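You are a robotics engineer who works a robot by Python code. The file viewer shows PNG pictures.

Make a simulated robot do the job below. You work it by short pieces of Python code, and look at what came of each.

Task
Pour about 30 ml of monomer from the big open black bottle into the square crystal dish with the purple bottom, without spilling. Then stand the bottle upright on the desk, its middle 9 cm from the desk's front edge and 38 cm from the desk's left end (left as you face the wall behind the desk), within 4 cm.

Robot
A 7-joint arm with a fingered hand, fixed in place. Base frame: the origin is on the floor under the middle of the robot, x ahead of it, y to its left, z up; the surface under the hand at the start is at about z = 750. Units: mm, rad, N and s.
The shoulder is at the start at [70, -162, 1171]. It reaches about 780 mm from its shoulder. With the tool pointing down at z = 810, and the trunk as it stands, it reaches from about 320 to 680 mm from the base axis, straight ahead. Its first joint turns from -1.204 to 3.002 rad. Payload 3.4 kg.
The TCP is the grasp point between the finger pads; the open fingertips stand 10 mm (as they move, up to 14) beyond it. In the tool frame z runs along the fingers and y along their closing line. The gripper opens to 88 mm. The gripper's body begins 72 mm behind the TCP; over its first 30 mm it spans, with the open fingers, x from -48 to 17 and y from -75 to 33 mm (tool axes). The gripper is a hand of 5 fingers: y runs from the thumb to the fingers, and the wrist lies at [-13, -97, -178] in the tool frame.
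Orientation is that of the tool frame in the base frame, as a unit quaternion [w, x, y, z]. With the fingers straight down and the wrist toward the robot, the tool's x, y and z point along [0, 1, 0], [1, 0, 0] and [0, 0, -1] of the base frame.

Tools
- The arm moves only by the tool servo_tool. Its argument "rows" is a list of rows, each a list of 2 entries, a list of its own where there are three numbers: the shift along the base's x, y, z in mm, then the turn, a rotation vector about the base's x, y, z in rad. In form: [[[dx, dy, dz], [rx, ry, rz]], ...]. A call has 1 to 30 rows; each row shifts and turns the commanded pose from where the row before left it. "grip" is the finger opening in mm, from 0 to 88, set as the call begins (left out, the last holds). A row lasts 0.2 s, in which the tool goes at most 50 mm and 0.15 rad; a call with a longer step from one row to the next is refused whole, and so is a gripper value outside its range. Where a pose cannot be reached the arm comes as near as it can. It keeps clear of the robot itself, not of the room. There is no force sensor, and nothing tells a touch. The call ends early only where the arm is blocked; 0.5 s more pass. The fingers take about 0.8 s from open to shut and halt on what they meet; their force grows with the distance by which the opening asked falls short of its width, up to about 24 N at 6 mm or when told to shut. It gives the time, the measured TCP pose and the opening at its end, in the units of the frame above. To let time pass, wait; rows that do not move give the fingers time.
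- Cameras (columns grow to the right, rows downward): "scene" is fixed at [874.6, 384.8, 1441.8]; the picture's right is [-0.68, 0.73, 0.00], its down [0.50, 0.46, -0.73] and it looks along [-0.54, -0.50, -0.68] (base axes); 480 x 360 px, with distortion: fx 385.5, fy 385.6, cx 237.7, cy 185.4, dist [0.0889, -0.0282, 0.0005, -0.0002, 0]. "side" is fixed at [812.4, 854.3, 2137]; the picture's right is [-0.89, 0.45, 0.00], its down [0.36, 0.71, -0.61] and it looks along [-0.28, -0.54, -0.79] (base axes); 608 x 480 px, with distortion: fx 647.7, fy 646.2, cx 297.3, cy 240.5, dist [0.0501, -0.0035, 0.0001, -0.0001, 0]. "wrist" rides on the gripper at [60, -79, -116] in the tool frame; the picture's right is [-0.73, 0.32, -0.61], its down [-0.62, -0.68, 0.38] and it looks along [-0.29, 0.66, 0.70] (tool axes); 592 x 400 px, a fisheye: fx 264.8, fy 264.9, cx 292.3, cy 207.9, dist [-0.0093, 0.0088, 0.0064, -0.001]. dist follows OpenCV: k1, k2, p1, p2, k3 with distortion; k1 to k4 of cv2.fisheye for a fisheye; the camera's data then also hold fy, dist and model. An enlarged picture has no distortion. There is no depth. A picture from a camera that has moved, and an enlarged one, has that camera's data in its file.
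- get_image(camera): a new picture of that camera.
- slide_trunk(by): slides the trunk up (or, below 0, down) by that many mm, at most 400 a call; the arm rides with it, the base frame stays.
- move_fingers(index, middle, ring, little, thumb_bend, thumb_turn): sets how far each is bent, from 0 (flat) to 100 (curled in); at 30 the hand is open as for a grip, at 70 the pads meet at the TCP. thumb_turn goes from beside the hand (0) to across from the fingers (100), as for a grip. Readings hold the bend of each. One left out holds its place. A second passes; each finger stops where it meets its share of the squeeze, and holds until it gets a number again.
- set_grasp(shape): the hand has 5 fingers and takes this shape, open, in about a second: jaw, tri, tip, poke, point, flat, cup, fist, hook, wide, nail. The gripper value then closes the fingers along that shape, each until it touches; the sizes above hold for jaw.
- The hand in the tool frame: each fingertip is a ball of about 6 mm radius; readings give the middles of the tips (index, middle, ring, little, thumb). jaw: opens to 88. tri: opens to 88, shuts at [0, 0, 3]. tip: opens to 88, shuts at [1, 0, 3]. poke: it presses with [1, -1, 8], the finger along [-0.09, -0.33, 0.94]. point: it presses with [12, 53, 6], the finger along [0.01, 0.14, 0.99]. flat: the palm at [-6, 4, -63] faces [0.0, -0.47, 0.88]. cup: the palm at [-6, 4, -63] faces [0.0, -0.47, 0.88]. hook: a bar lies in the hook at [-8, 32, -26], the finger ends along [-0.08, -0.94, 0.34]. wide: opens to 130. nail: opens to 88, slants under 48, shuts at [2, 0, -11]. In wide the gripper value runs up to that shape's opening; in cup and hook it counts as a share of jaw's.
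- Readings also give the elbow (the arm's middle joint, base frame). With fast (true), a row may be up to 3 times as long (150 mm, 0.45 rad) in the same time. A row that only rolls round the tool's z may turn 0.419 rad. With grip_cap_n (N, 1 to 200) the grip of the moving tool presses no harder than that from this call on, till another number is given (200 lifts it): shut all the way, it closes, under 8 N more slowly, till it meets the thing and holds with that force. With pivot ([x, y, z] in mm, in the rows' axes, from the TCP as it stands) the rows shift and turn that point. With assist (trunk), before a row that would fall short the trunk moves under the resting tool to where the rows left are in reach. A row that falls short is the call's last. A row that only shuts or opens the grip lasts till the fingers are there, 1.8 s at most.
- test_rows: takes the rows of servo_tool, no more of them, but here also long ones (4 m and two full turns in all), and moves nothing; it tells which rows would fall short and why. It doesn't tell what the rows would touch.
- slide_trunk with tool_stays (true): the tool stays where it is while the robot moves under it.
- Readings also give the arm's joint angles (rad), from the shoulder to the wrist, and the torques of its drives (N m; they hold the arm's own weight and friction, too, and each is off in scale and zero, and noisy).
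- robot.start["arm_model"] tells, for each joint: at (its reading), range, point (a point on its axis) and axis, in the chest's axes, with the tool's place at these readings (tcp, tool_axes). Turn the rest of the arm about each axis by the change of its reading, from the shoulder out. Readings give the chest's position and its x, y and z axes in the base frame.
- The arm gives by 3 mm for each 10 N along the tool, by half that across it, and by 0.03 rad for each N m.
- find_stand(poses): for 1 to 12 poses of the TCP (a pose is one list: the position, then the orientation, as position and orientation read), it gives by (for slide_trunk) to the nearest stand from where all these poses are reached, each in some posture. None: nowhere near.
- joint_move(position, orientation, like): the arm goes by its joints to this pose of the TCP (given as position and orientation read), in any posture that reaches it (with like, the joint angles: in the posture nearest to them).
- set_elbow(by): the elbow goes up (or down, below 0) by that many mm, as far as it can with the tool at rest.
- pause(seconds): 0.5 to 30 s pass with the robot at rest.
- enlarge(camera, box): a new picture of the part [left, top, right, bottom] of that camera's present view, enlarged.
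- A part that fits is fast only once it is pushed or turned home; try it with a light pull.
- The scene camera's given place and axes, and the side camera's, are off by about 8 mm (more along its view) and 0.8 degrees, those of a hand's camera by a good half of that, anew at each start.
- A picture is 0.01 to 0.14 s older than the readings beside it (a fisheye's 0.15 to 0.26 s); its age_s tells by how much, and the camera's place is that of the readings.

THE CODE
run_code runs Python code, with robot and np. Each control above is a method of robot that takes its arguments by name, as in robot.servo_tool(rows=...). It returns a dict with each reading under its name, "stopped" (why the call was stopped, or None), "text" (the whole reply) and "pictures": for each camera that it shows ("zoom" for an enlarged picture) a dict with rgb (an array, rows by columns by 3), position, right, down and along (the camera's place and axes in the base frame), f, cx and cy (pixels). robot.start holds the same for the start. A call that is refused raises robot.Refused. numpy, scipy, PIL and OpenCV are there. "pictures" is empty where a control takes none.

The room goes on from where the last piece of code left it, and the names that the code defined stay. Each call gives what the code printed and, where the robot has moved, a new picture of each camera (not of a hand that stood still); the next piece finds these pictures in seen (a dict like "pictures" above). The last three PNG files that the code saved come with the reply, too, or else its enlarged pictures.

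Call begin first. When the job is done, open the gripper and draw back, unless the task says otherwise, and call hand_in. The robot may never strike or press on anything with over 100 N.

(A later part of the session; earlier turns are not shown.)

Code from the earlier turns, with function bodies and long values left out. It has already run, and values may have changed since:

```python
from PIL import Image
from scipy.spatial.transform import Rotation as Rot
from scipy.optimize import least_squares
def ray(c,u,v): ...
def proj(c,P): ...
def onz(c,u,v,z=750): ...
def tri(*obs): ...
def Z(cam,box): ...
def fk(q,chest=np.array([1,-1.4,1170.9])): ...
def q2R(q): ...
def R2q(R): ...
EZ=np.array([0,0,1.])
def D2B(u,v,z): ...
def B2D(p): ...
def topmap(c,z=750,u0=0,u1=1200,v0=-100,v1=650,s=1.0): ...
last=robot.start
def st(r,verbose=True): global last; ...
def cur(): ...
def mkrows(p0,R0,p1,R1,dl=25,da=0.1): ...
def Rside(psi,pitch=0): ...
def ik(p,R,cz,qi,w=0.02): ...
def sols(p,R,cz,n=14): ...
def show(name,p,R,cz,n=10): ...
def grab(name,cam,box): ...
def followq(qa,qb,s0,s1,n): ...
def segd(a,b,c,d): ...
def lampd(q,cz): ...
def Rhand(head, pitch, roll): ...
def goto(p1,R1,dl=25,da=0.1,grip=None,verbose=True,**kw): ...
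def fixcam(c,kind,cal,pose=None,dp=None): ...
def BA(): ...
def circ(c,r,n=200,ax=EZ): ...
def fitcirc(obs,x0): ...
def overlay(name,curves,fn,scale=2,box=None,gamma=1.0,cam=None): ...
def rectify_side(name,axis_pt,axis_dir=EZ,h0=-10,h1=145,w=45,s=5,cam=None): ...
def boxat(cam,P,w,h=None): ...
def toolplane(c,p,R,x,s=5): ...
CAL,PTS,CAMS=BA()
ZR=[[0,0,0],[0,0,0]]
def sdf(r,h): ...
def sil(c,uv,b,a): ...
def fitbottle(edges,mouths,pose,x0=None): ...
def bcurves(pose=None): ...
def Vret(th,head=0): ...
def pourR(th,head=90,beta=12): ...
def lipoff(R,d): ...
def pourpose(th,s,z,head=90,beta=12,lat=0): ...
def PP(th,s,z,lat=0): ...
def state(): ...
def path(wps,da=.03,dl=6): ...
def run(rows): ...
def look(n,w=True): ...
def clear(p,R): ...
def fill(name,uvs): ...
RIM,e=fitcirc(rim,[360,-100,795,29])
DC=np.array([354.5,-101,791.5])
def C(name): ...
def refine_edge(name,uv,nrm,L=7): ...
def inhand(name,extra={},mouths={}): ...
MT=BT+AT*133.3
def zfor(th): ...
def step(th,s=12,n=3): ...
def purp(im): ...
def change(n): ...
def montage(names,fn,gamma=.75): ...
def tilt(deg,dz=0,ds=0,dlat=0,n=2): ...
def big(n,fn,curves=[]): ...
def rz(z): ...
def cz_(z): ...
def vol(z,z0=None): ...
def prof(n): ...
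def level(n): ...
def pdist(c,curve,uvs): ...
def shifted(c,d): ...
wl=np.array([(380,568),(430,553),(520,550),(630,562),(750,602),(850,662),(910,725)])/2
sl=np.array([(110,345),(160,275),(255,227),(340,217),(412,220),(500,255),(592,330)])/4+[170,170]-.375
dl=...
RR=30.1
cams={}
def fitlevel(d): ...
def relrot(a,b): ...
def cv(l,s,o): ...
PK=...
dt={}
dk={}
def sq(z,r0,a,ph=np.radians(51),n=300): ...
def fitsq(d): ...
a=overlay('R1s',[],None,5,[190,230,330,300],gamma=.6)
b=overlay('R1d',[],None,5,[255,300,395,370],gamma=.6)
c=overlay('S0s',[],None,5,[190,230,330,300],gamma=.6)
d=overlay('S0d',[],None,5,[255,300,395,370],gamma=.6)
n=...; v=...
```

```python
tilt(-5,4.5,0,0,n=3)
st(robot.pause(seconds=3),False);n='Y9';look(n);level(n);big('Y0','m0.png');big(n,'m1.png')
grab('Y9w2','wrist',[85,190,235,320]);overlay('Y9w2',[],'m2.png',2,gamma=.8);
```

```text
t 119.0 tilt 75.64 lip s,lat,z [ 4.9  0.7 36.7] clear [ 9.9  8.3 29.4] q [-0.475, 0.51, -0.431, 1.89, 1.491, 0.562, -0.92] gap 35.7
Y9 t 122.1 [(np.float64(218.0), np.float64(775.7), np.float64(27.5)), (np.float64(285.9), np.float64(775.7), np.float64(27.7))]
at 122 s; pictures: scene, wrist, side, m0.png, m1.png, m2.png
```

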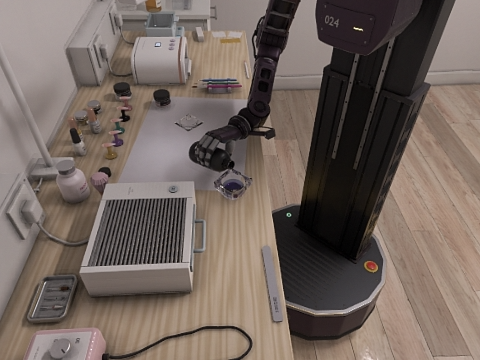

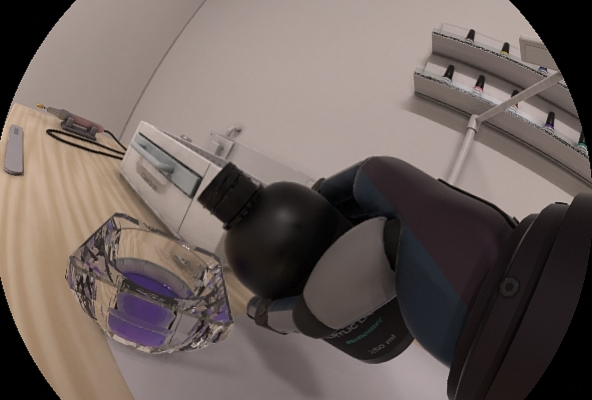

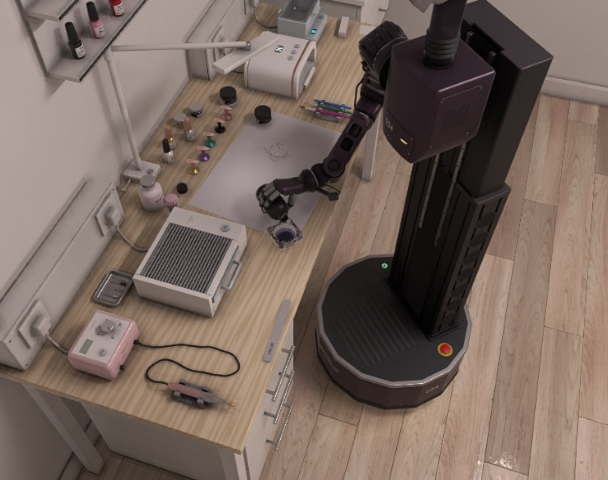

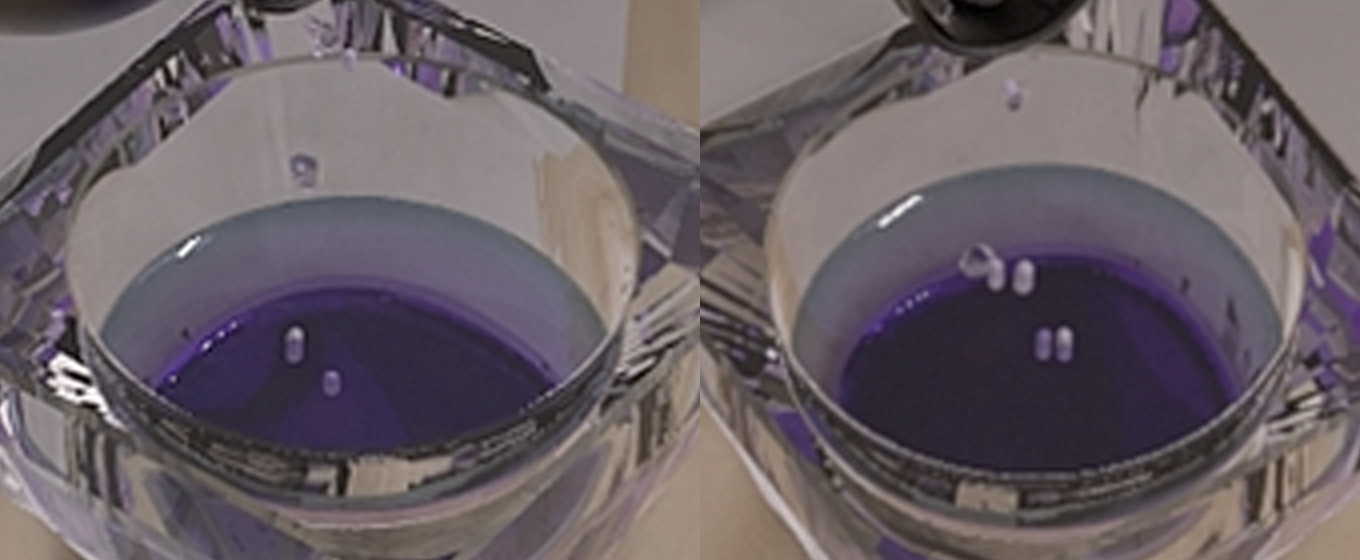

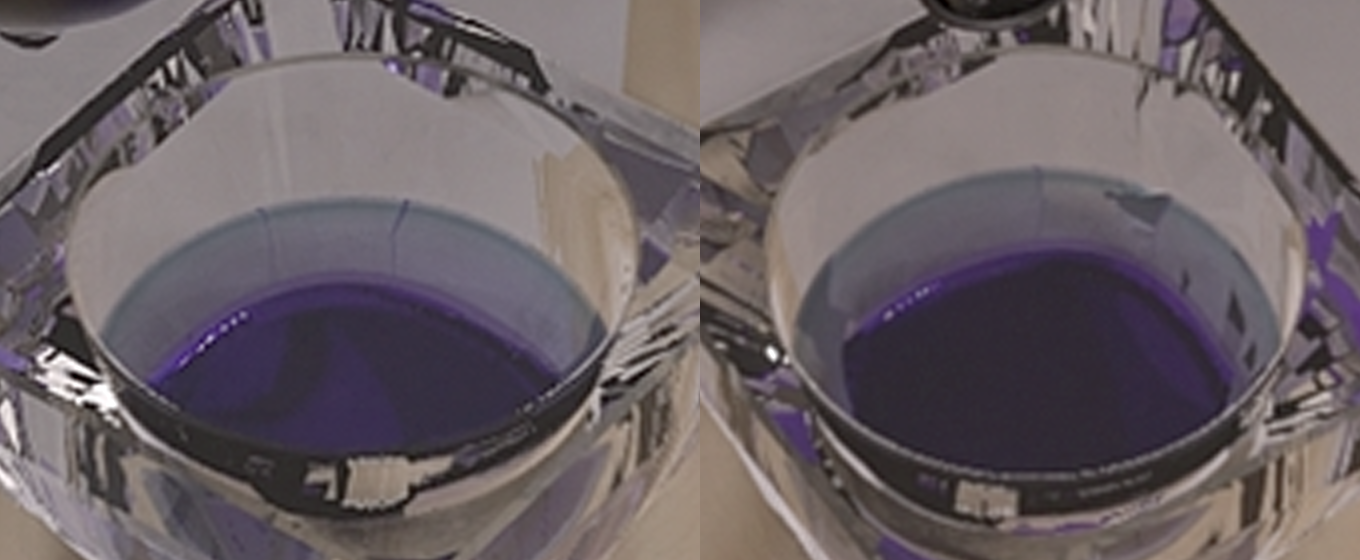

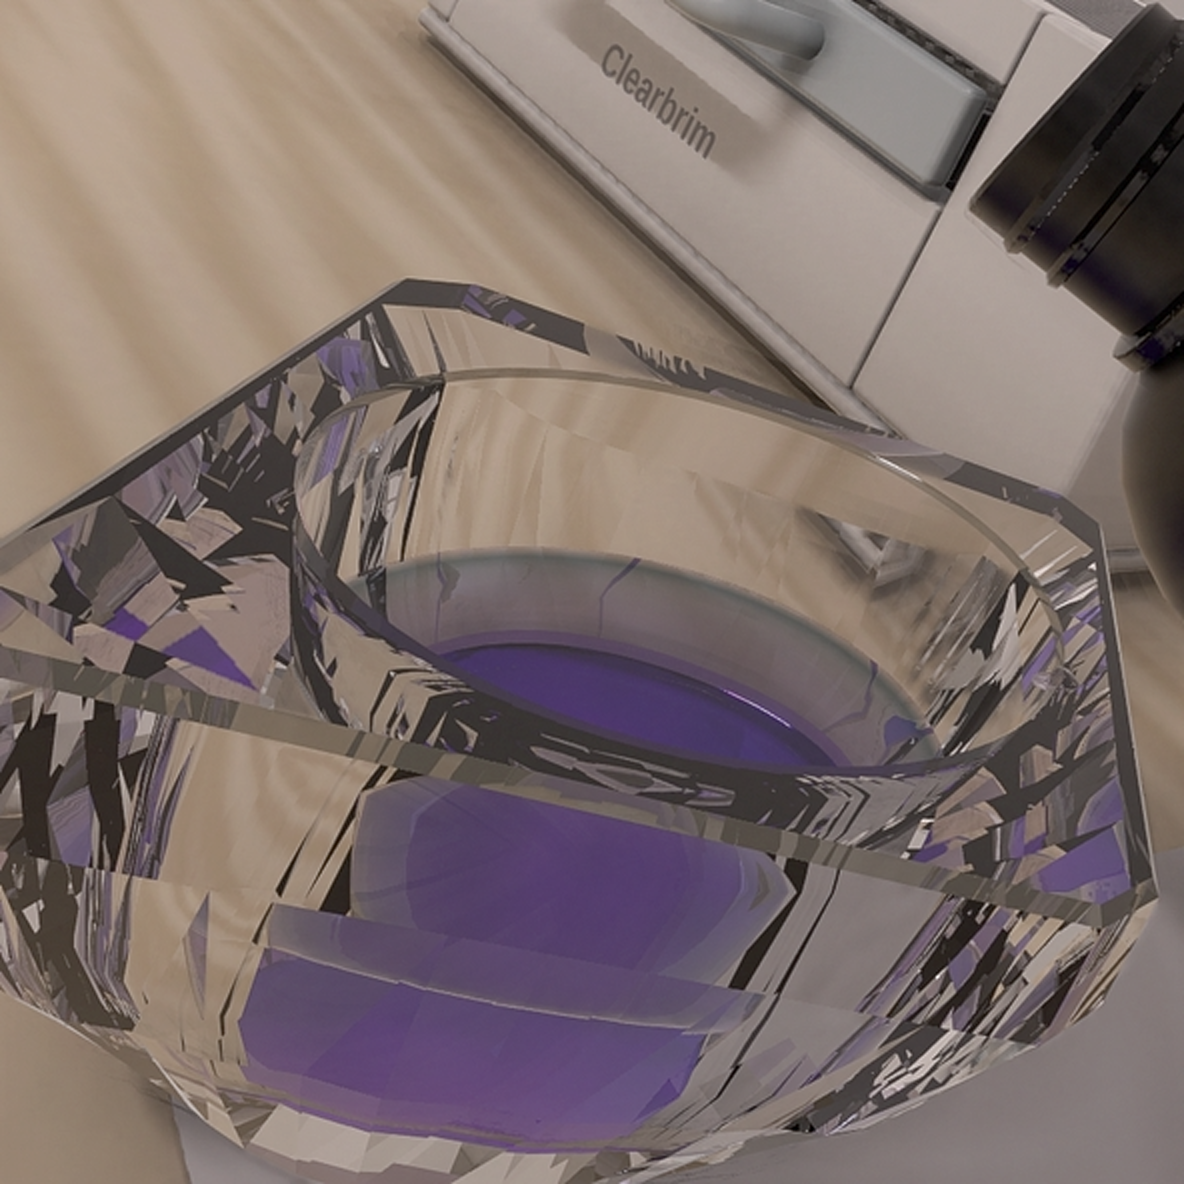

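```python
run(path([(72,6,44),(65,9,55),(55,12,70),(45,14,84)],da=.035,dl=6))
st(robot.pause(seconds=1),False)
run(path([(30,26,108),(20,38,128),(10,50,148),(0,60,165)],da=.045,dl=8))
grab('AA1','scene',[185,150,275,217]);grab('AA2','side',[235,190,336,270]);grab('AA3','wrist',[175,130,405,360]);
```

```text
(72, 6, 44) [14.4  8.2 28.9] [594. 140. 817.]
(65, 9, 55) [19.9  8.5 25.7] [594. 140. 822.]
(55, 12, 70) [24.6 11.5 22.3] [593. 139. 828.]
(45, 14, 84) [24.5 18.8 20.5] [589. 136. 835.]
t 125.6 tilt 45.1 lip s,lat,z [12.5 -0.4 82. ] clear [22.1 16.9 18.7] q [-0.452, 0.593, -0.485, 1.874, 1.401, 0.611, -0.243] gap 35.0
(30, 26, 108) [25.4 38.2 27. ] [589. 136. 850.]
(20, 38, 128) [25.5 56.7 39.9] [592. 138. 865.]
(10, 50, 148) [23.1 77.  56.8] [593. 140. 883.]
(0, 60, 165) [32.3 96.1 74.7] [593. 140. 899.]
t 130.5 tilt 0.27 lip s,lat,z [ 60.2  -1.2 166.4] clear [33.7 97.5 75.9] q [-0.435, 0.723, -0.55, 1.96, 1.379, 0.738, 0.595] gap 35.1
at 131 s; pictures: scene, wrist, side, 216_zoom.png, 217_zoom.png, 218_zoom.png
```

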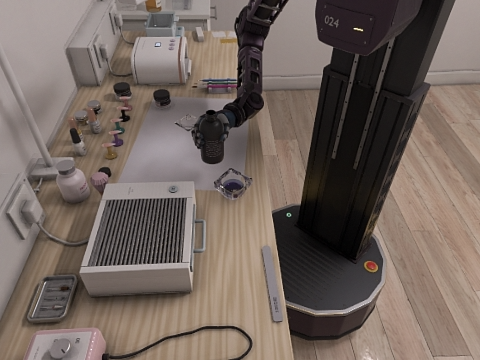

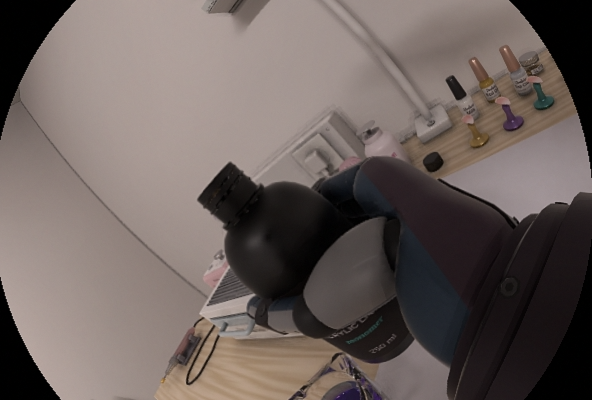

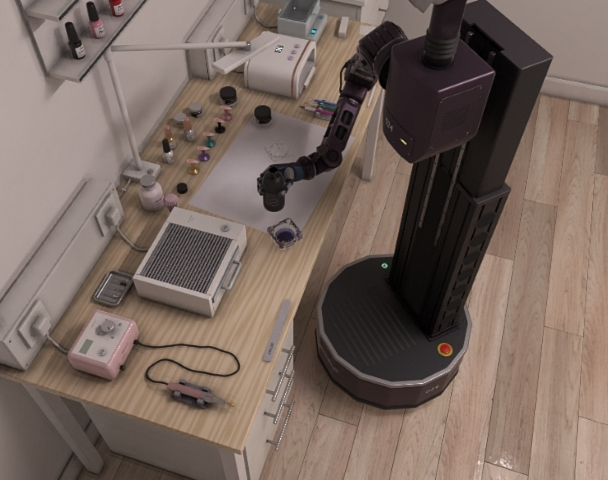

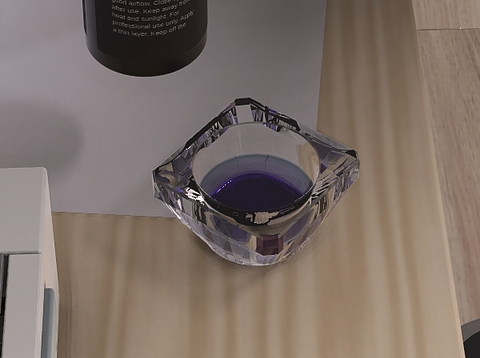

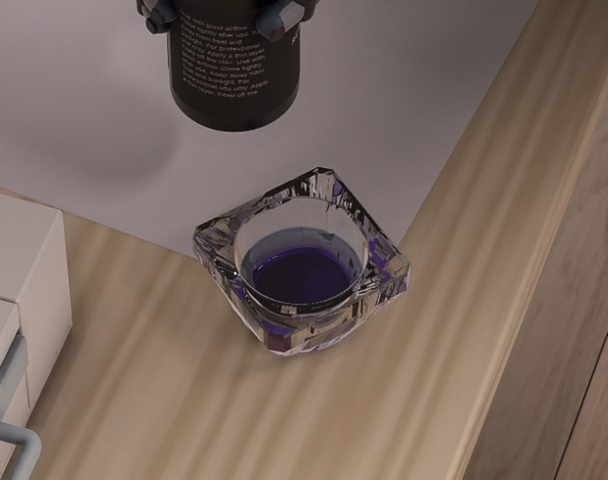

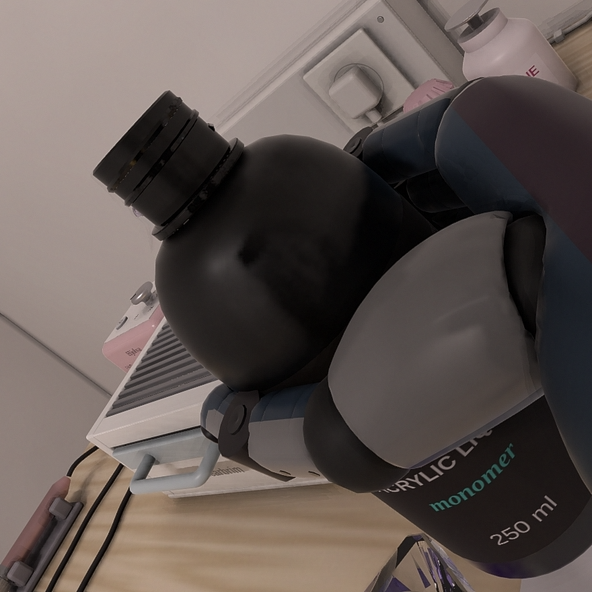

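```python
print('front edge')
for n,uvs in {'D3':[(93,114),(69,280),(50,420),(28,590)],'A1':[(124,0),(95,180),(68,370),(35,590)],'AA1':[(409,0),(463,357)],'AA2':[(463,479),(607,135)],'Z4':[(350,345),(486,0)]}.items():
    print(n,[B2D(onz(C(n),*uv,749.5))[:2].round(1).tolist() for uv in uvs])
print('left end')
for n,uvs in {'D3':[(97,114),(450,137)],'A2':[(137,355),(380,411)],'Z4':[(344,347),(0,231)],'Z6':[(0,300),(540,470)]}.items():
    print(n,[B2D(onz(C(n),*uv,749.5))[:2].round(1).tolist() for uv in uvs])
for a,b,c in (((360,298),(281,293),(317,222)),((387,386),(320,391),(320,141))):
    P,e=tri((C('D3'),*a),(C('B1'),*b),(C('D6'),*c));print('handle',B2D(P).round(1),e.round(1))
print('dish',B2D(DC))
p,R=cur()
grab('AB1','scene',boxat('scene',p+R@[-5,0,-18],100));grab('AB2','side',boxat('side',p+R@[-5,0,-18],102));
bt,at=inhand('AA3')
overlay('AB1',bcurves(),'o1.png',3,[130,50,350,340],gamma=.6);overlay('AB2',bcurves(),'o2.png',3,[190,100,430,420],gamma=.6);overlay('AA3',bcurves(),'o3.png',2,gamma=.6);
```

```text
front edge
D3 [[-10.6, -7.1], [225.0, -6.6], [344.7, -5.9], [442.4, -4.9]]
A1 [[351.6, -6.4], [531.3, -5.9], [674.4, -3.8], [800.0, -2.7]]
AA1 [[733.8, -0.7], [473.3, -2.9]]
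AA2 [[492.4, -8.8], [699.6, -13.9]]
Z4 [[-7.2, -8.6], [220.3, -10.3]]
left end
D3 [[-11.1, -4.5], [-13.1, 331.0]]
A2 [[-8.3, -7.4], [-17.6, 355.0]]
Z4 [[-9.3, -5.8], [-9.3, 208.4]]
Z6 [[-11.6, 593.4], [-4.8, 222.6]]
handle [334.4 156.4 809.2] [0.5 1.4 1.1]
handle [414.  157.2 808.7] [1.  3.2 2.3]
dish [559.675  88.035 791.5  ]
AA3 mouth [ 57.338   1.484 -17.25 ] axis deg [2.957 1.908] res 0.6 [ 0.2  0.3  0.3  0.2  0.3  0.3  0.6 -0.3 -0.5 -0.3 -0.5  0.  -0.1 -0.1  0. ]
at 131 s; pictures: o1.png, o2.png, o3.png
```

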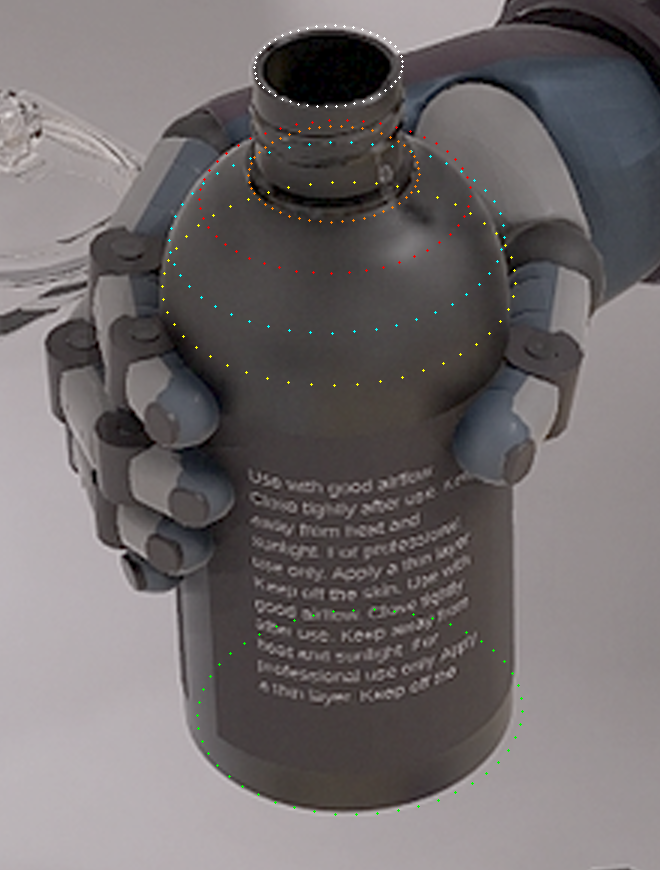

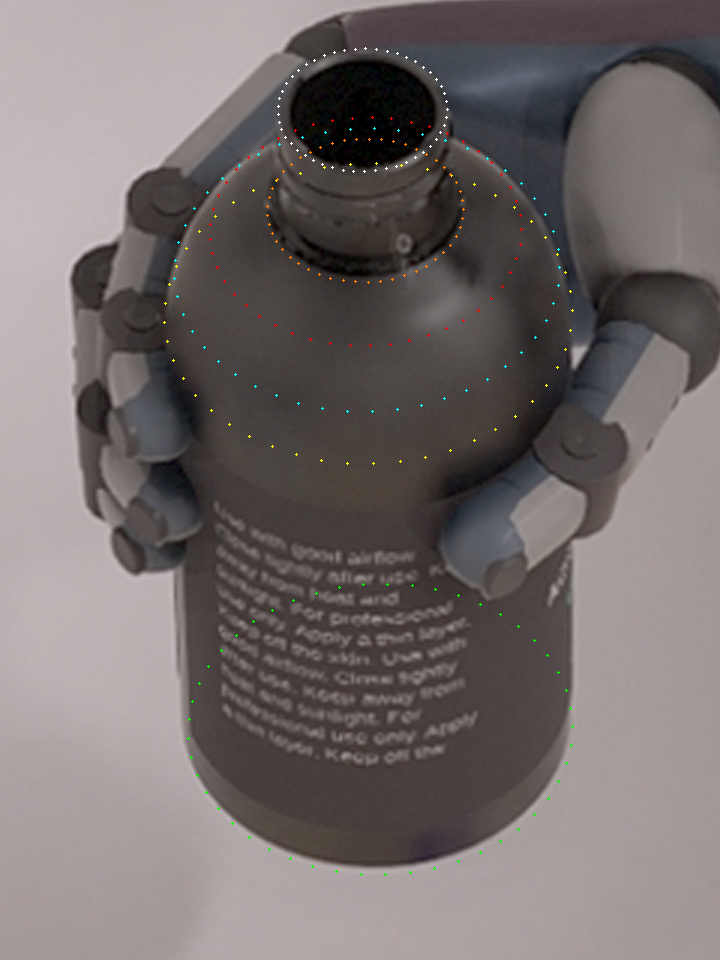

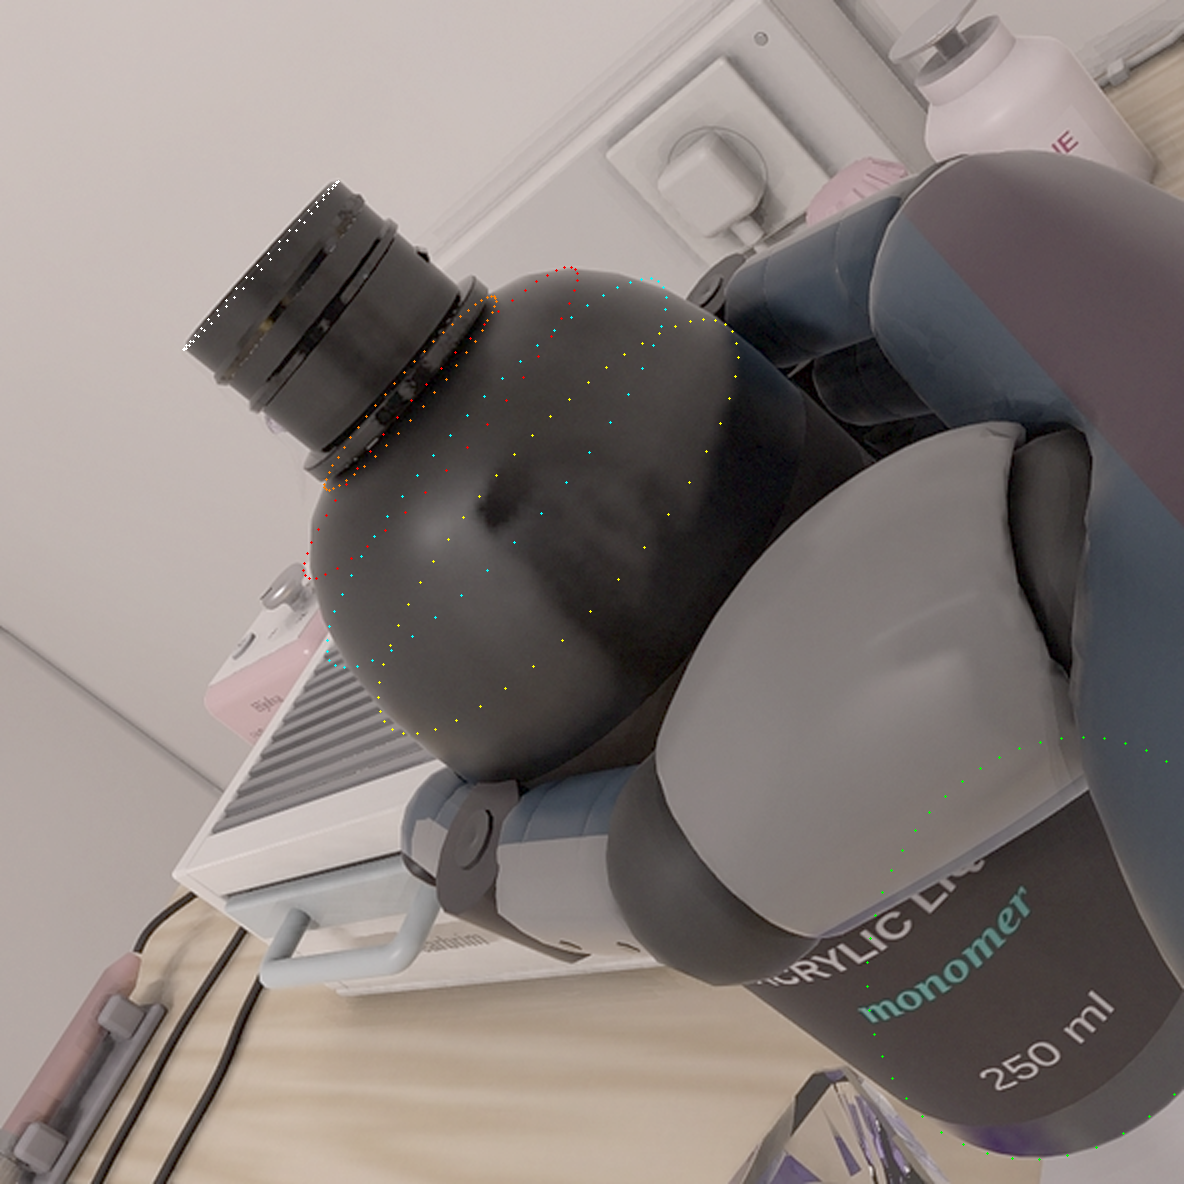

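```python
AT=np.array([1,np.tan(np.radians(1.7)),np.tan(np.radians(.6))]);AT/=np.linalg.norm(AT);BT=MT-AT*133.3;print(BT)
def upright(psi):
    R=Rside(psi);return Rot.from_rotvec(np.cross(R@AT,EZ)).as_matrix()@R
RP=upright(25);TG=D2B(369.5,81,749.7);PPL=TG-RP@BT
for dz in (75,0):
    q,e,pts=ik(PPL+EZ*dz,RP,1232,np.array(last['joint angles']),.03);print(q.round(2),round(e,1),B2D(pts[5]).round(),B2D(pts[3]).round())
goto(PPL+EZ*75,RP,dl=11,da=.04);
```

```text
[-75.677  -4.106 -20.608]
[ 0.01 -0.14 -0.64  1.41  1.38  0.87  0.09] 0.1 [486. -62. 883.] [742. -93. 929.]
[ 0.12 -0.15 -0.7   0.99  1.23  1.    0.47] 0.2 [486. -62. 809.] [716. -75. 935.]
t 136.2 stopped None pos [500.6, 44.2, 899.6] desk [353.7  88.7 899.6] gap 34.2 
  q [0.058, -0.08, -0.738, 1.412, 1.471, 0.958, 0.077] elbow(desk) [742. -74. 924.] chest z 1231.6
  err [-2.1 -0.9 -1.1] [ 0.01 -0.1  -0.09] lamp 347
at 136 s; pictures: scene, wrist, side
```

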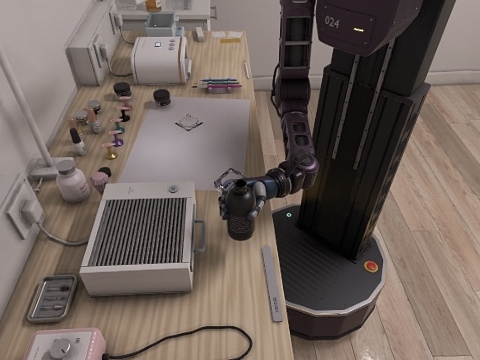

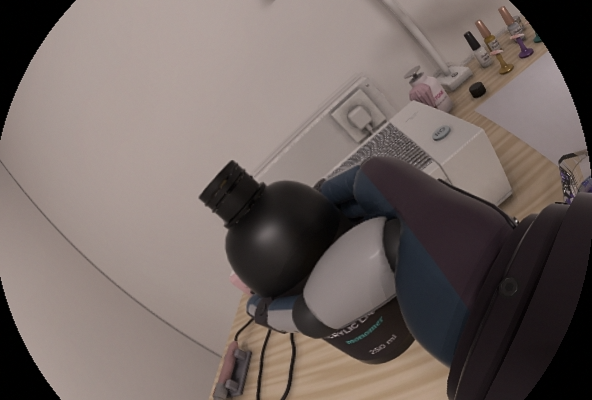

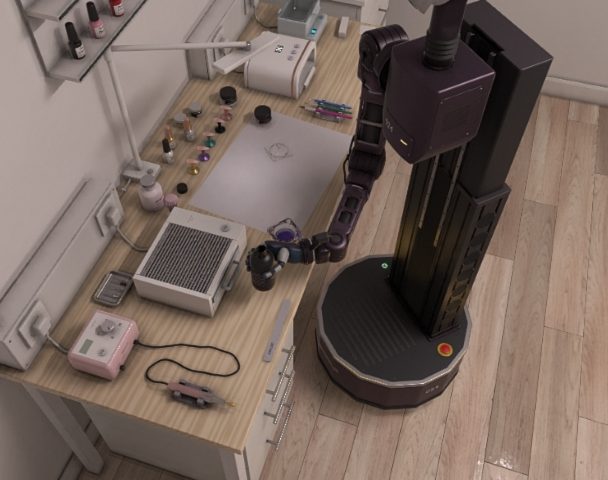

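```python
goto(PPL+EZ*10,RP,dl=8)
p,R=cur();print('base',B2D(p+R@BT),'axis',R@AT,last['joint torques'])
grab('AC1','scene',boxat('scene',p+R@[-20,-10,-40],130));grab('AC2','side',boxat('side',p+R@[-20,-10,-40],130));grab('AC3','wrist',[175,130,405,360]);
inhand('AC3')
overlay('AC1',bcurves(),'o1.png',2,gamma=.7);overlay('AC2',bcurves(),'o2.png',2,gamma=.7);
```

```text
t 138.3 stopped None pos [504.2, 45.4, 836.6] desk [350.3  90.4 836.6] gap 34.3 
  q [0.244, -0.035, -1.021, 1.047, 1.587, 1.189, 0.384] elbow(desk) [717. -32. 937.] chest z 1231.8
  err [1.5 0.3 0.9] [ 0.03 -0.18 -0.07] lamp 341
base [368.078  81.966 760.561] axis [-0.003 -0.001  1.   ] [4.45, -2.52, 1.9, 3.02, -1.12, 0.23, -0.02]
AC3 mouth [ 57.131   1.87  -17.722] axis deg [3.036 1.789] res 0.5 [ 0.3  0.3  0.3  0.2  0.3  0.1  0.4 -0.5 -0.5  0.  -0.4  0.1 -0.1 -0.1  0. ]
at 138 s; pictures: scene, wrist, side, o1.png, o2.png
```

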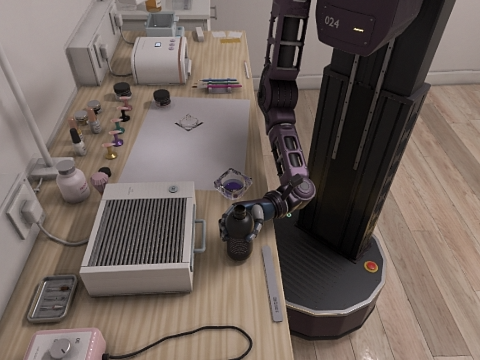

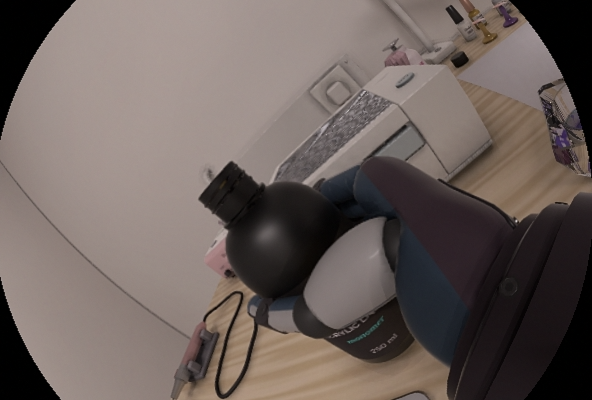

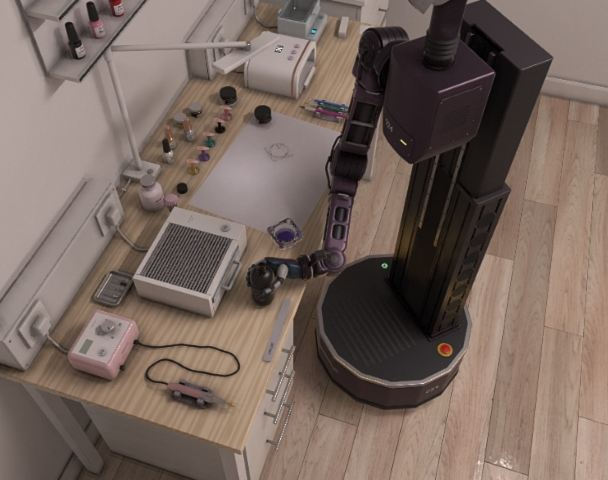

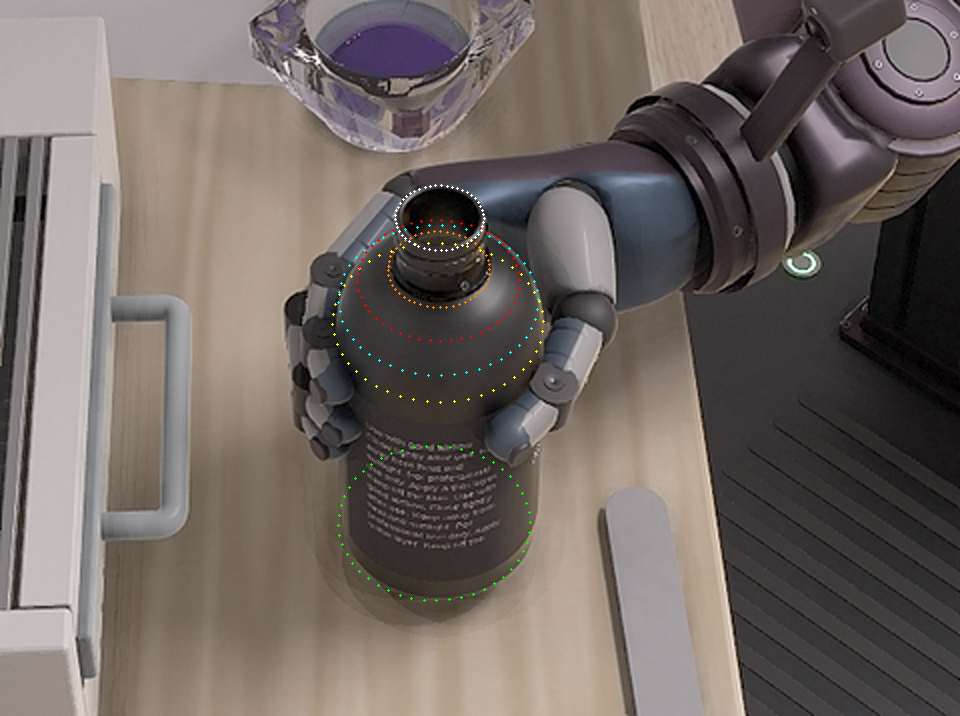

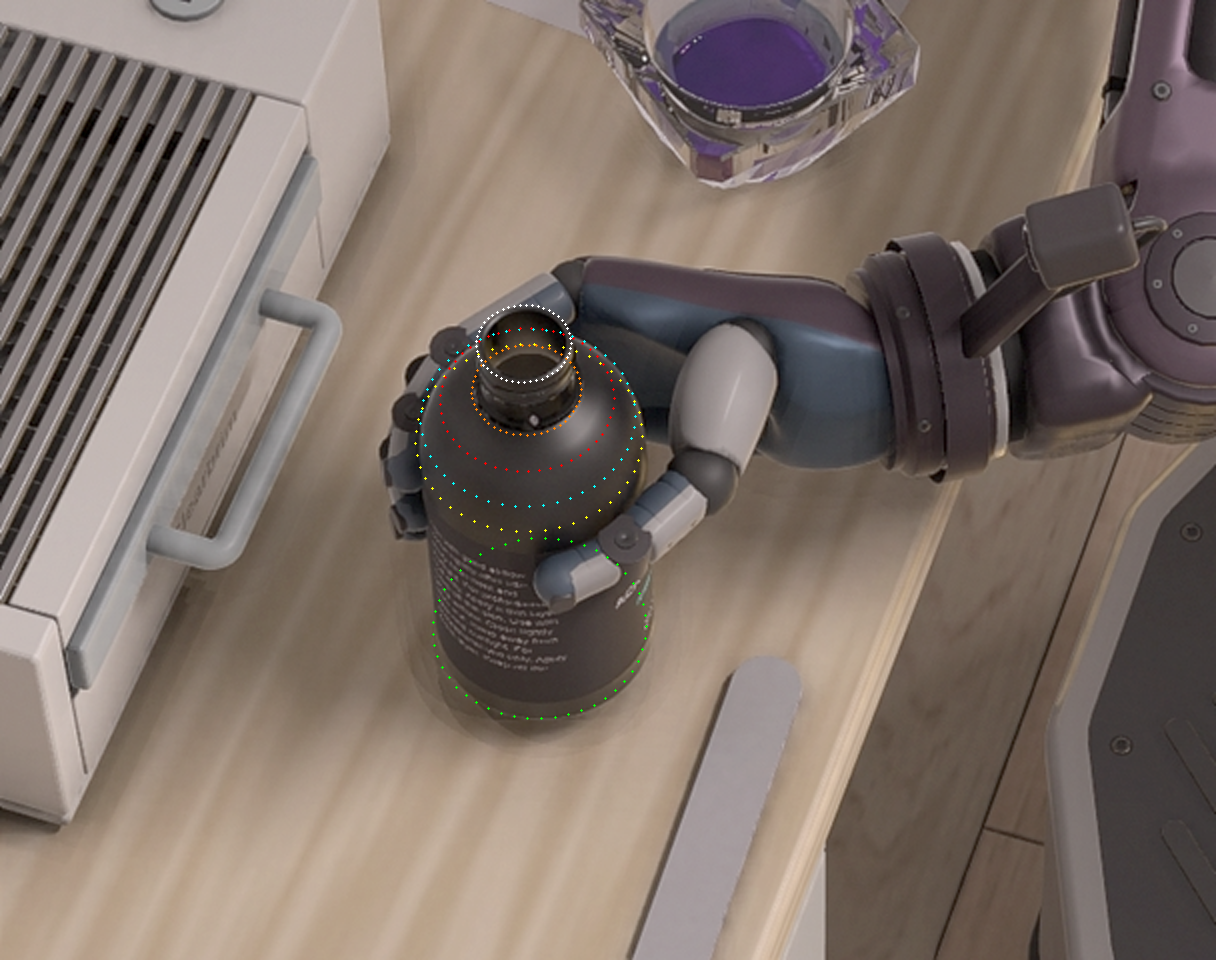

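```python
def down(d,n=2):
    st(robot.servo_tool(rows=[[[0,0,-d/n],[0,0,0]]]*n),False);p,R=cur()
    print(last['stopped'],'base',B2D(p+R@BT).round(1),'axis',(R@AT).round(3),last['joint torques'])
down(6,3);down(2.5);down(2);down(1.5)
p,R=cur()
grab('AD1','scene',boxat('scene',p+R@[-20,-10,-40],130));grab('AD3','wrist',[175,130,405,360]);inhand('AD3');
```

```text
None base [368.1  82.1 755. ] axis [-0.003 -0.001  1.   ] [4.88, -3.13, 1.62, 3.0, -1.27, 0.32, 0.01]
None base [368.1  81.8 751.5] axis [-0.002 -0.     1.   ] [5.06, -2.25, 2.01, 2.68, -1.22, 0.3, 0.02]
None base [367.7  81.7 750.7] axis [-0.003 -0.001  1.   ] [4.68, -2.77, 1.65, 2.48, -0.93, 0.23, -0.03]
None base [367.3  80.6 749.3] axis [-0.008  0.003  1.   ] [3.23, -1.84, 1.6, 1.61, 0.32, -0.08, -0.17]
AD3 mouth [ 57.872   2.428 -17.513] axis deg [3.833 2.215] res 0.5 [ 0.2  0.3  0.3  0.2  0.4  0.1  0.2 -0.4 -0.5  0.  -0.4 -0.  -0.1 -0.2  0.1]
at 141 s; pictures: scene, wrist, side, 235_zoom.png, 236_zoom.png
```

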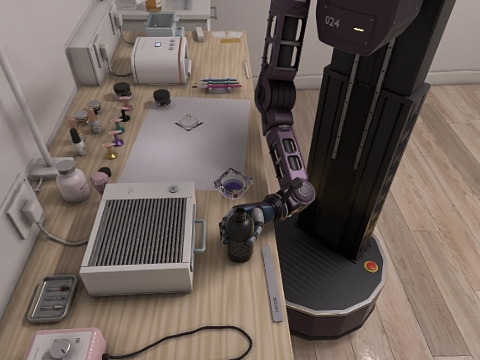

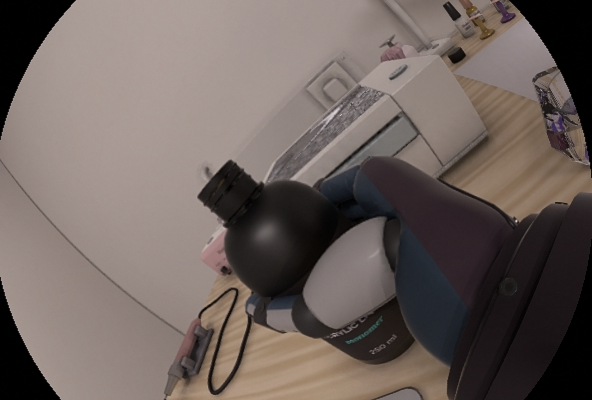

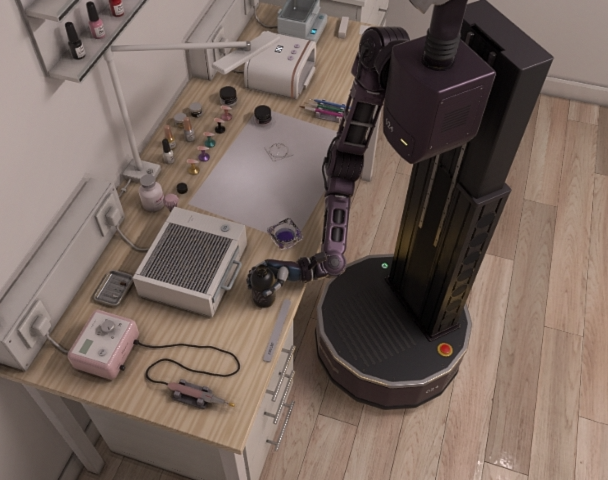

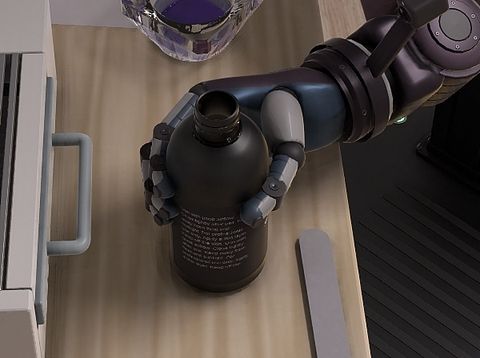

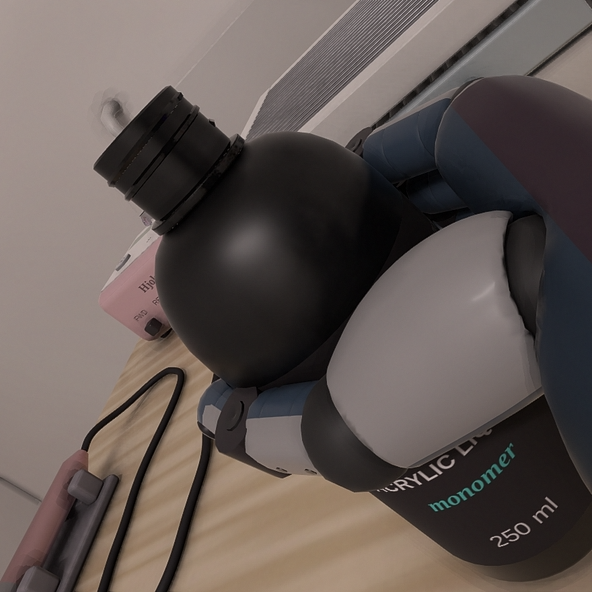

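```python
down(-.6)
st(robot.servo_tool(rows=[ZR]*3,grip=0,grip_cap_n=4),False);print(last['finger_gap'],last['joint torques'])
st(robot.servo_tool(rows=[ZR]*3,grip=58),False);print(last['finger_gap'],last['fingertips'],last['joint torques'])
st(robot.servo_tool(rows=[ZR]*3,grip=76),False);print(last['finger_gap'],last['fingertips'],last['joint torques'])
p,R=cur()
grab('AE1','scene',boxat('scene',p+R@[-20,-10,-40],130));grab('AE2','side',boxat('side',p+R@[-20,-10,-40],130));grab('AE3','wrist',[175,130,405,360]);
m,e=None,None
```

```text
None base [367.3  80.5 749.5] axis [-0.005  0.003  1.   ] [3.18, -1.58, 2.01, 1.83, -0.01, -0.04, -0.13]
36.8 [3.6, -1.53, 1.78, 1.85, -0.15, 0.02, -0.21]
57.9 [[4.9, 35.2, 4.2], [-8.8, 34.7, 3.2], [-23.5, 34.8, 0.6], [-36.0, 36.1, -11.1], [1.4, -36.0, 1.9]] [4.51, -2.55, 1.71, 2.4, -0.91, 0.25, -0.02]
74.6 [[4.2, 44.1, 4.1], [-8.4, 43.5, 3.0], [-23.9, 43.9, -0.2], [-35.9, 42.9, -12.8], [-1.7, -45.6, 1.7]] [4.32, -2.44, 1.72, 2.39, -0.89, 0.23, -0.05]
at 146 s; pictures: scene, wrist, side, 242_zoom.png, 243_zoom.png, 244_zoom.png
```

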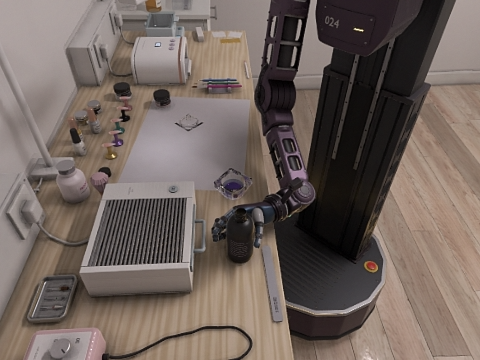

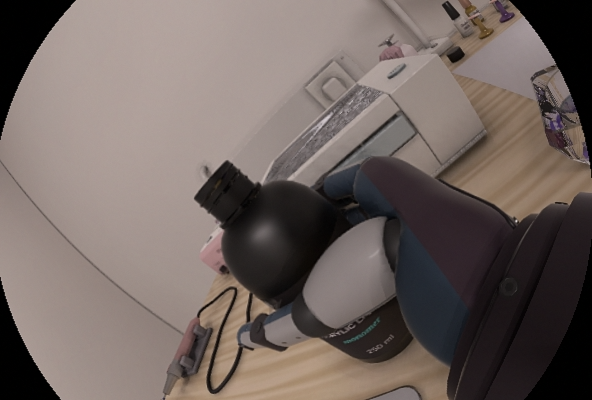

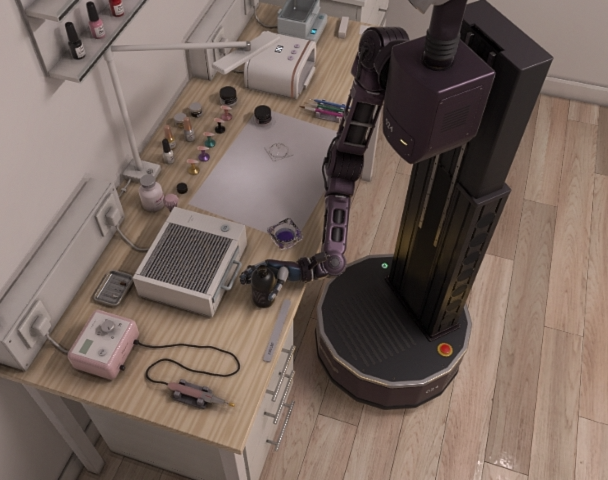

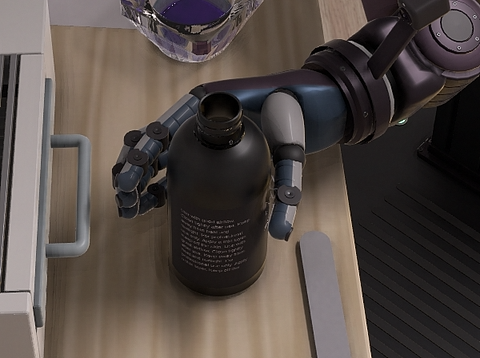

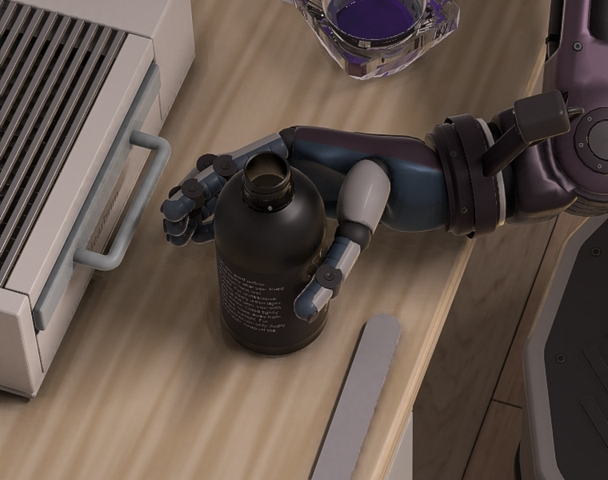

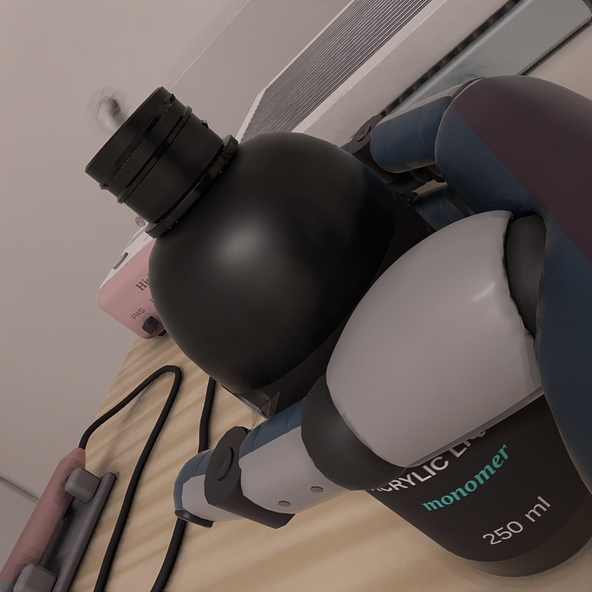

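```python
p,R=cur()
d=R@np.array([0,-3,-6.])
st(robot.servo_tool(rows=[[(d/2).tolist(),[0,0,0]]]*2),False)
st(robot.servo_tool(rows=[ZR]*2,grip=88),False)
d=R@np.array([0,0,-14.])+EZ*50
st(robot.servo_tool(rows=[[(d/6).tolist(),[0,0,0]]]*6))
p,R=cur()
grab('AF1','scene',boxat('scene',p+R@[-40,-10,-30],130));grab('AF2','side',boxat('side',p+R@[-40,-10,-30],130));
```

```text
t 149.6 stopped None pos [484.2, 40.4, 875.9] desk [368.   79.8 875.9] gap 85.6 
  q [0.173, 0.056, -1.023, 1.356, 1.658, 1.204, 0.169] elbow(desk) [748. -29. 928.] chest z 1231.2
at 150 s; pictures: scene, wrist, side, 249_zoom.png, 250_zoom.png
```

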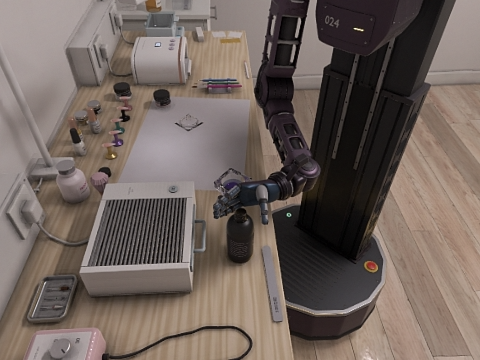

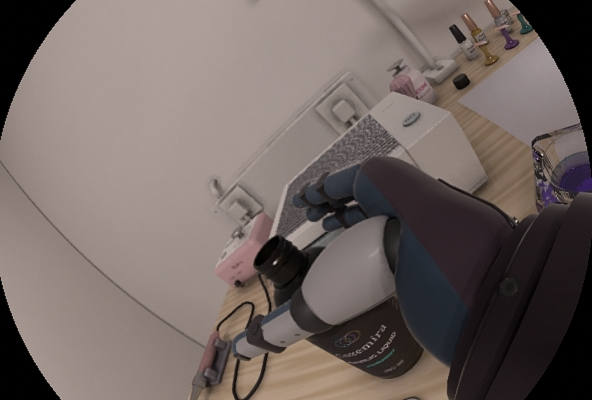

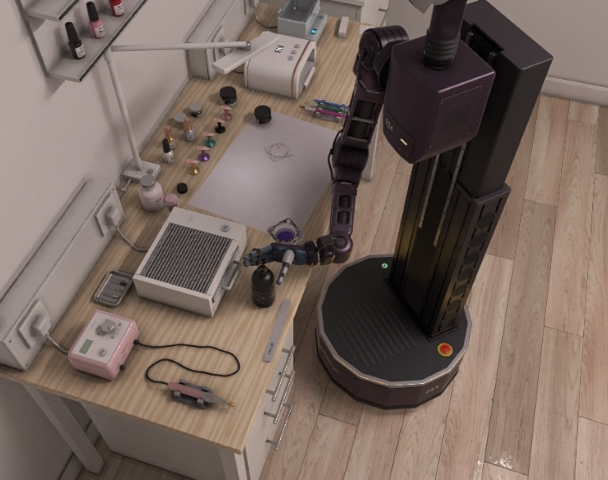

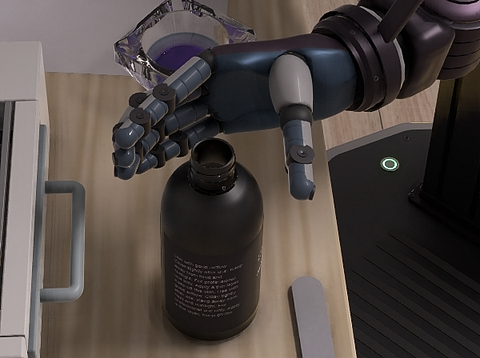

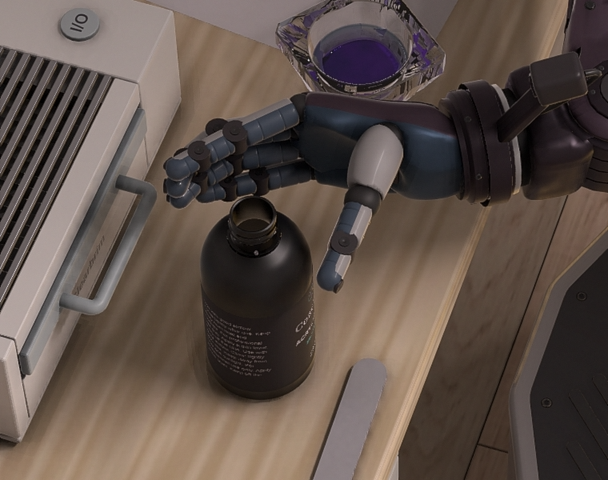

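```python
st(robot.slide_trunk(by=125))
goto(D2B(600,130,1000),Rside(35),dl=20,da=.06)
grab('AG1','scene',[180,155,330,275]);grab('AG2','side',[205,200,357,320]);look('AG',False);level('AG')
Image.fromarray(topmap(fixcam(robot.get_image(camera='side')['pictures']['side'],'side',CAL),z=749.7,u0=-50)).save('o3.png')
overlay('AG1',[],'o1.png',2,gamma=.8);overlay('AG2',[],'o2.png',2,gamma=.8);
```

```text
t 151.7 stopped None pos [484.1, 40.0, 999.9] desk [368.3  80.  999.9] gap 85.6 
  q [0.171, 0.054, -1.019, 1.358, 1.655, 1.201, 0.169] elbow(desk) [ 751.  -27. 1051.] chest z 1355.9
t 154.7 stopped None pos [354.7, -160.1, 1000.9] desk [ 601.3  130.  1000.9] gap 85.6 
  q [-0.208, 0.817, -0.979, 1.915, 1.6, 1.138, 0.501] elbow(desk) [ 974.   56. 1129.] chest z 1356.8
  err [-1.  -0.9  0.9] [-0.13  0.13 -0.  ] lamp 181
AG t 154.7 [(np.float64(217.9), np.float64(775.7), np.float64(27.6)), (np.float64(285.6), np.float64(775.9), np.float64(27.9))]
at 155 s; pictures: scene, wrist, side, o3.png, o1.png, o2.png
```

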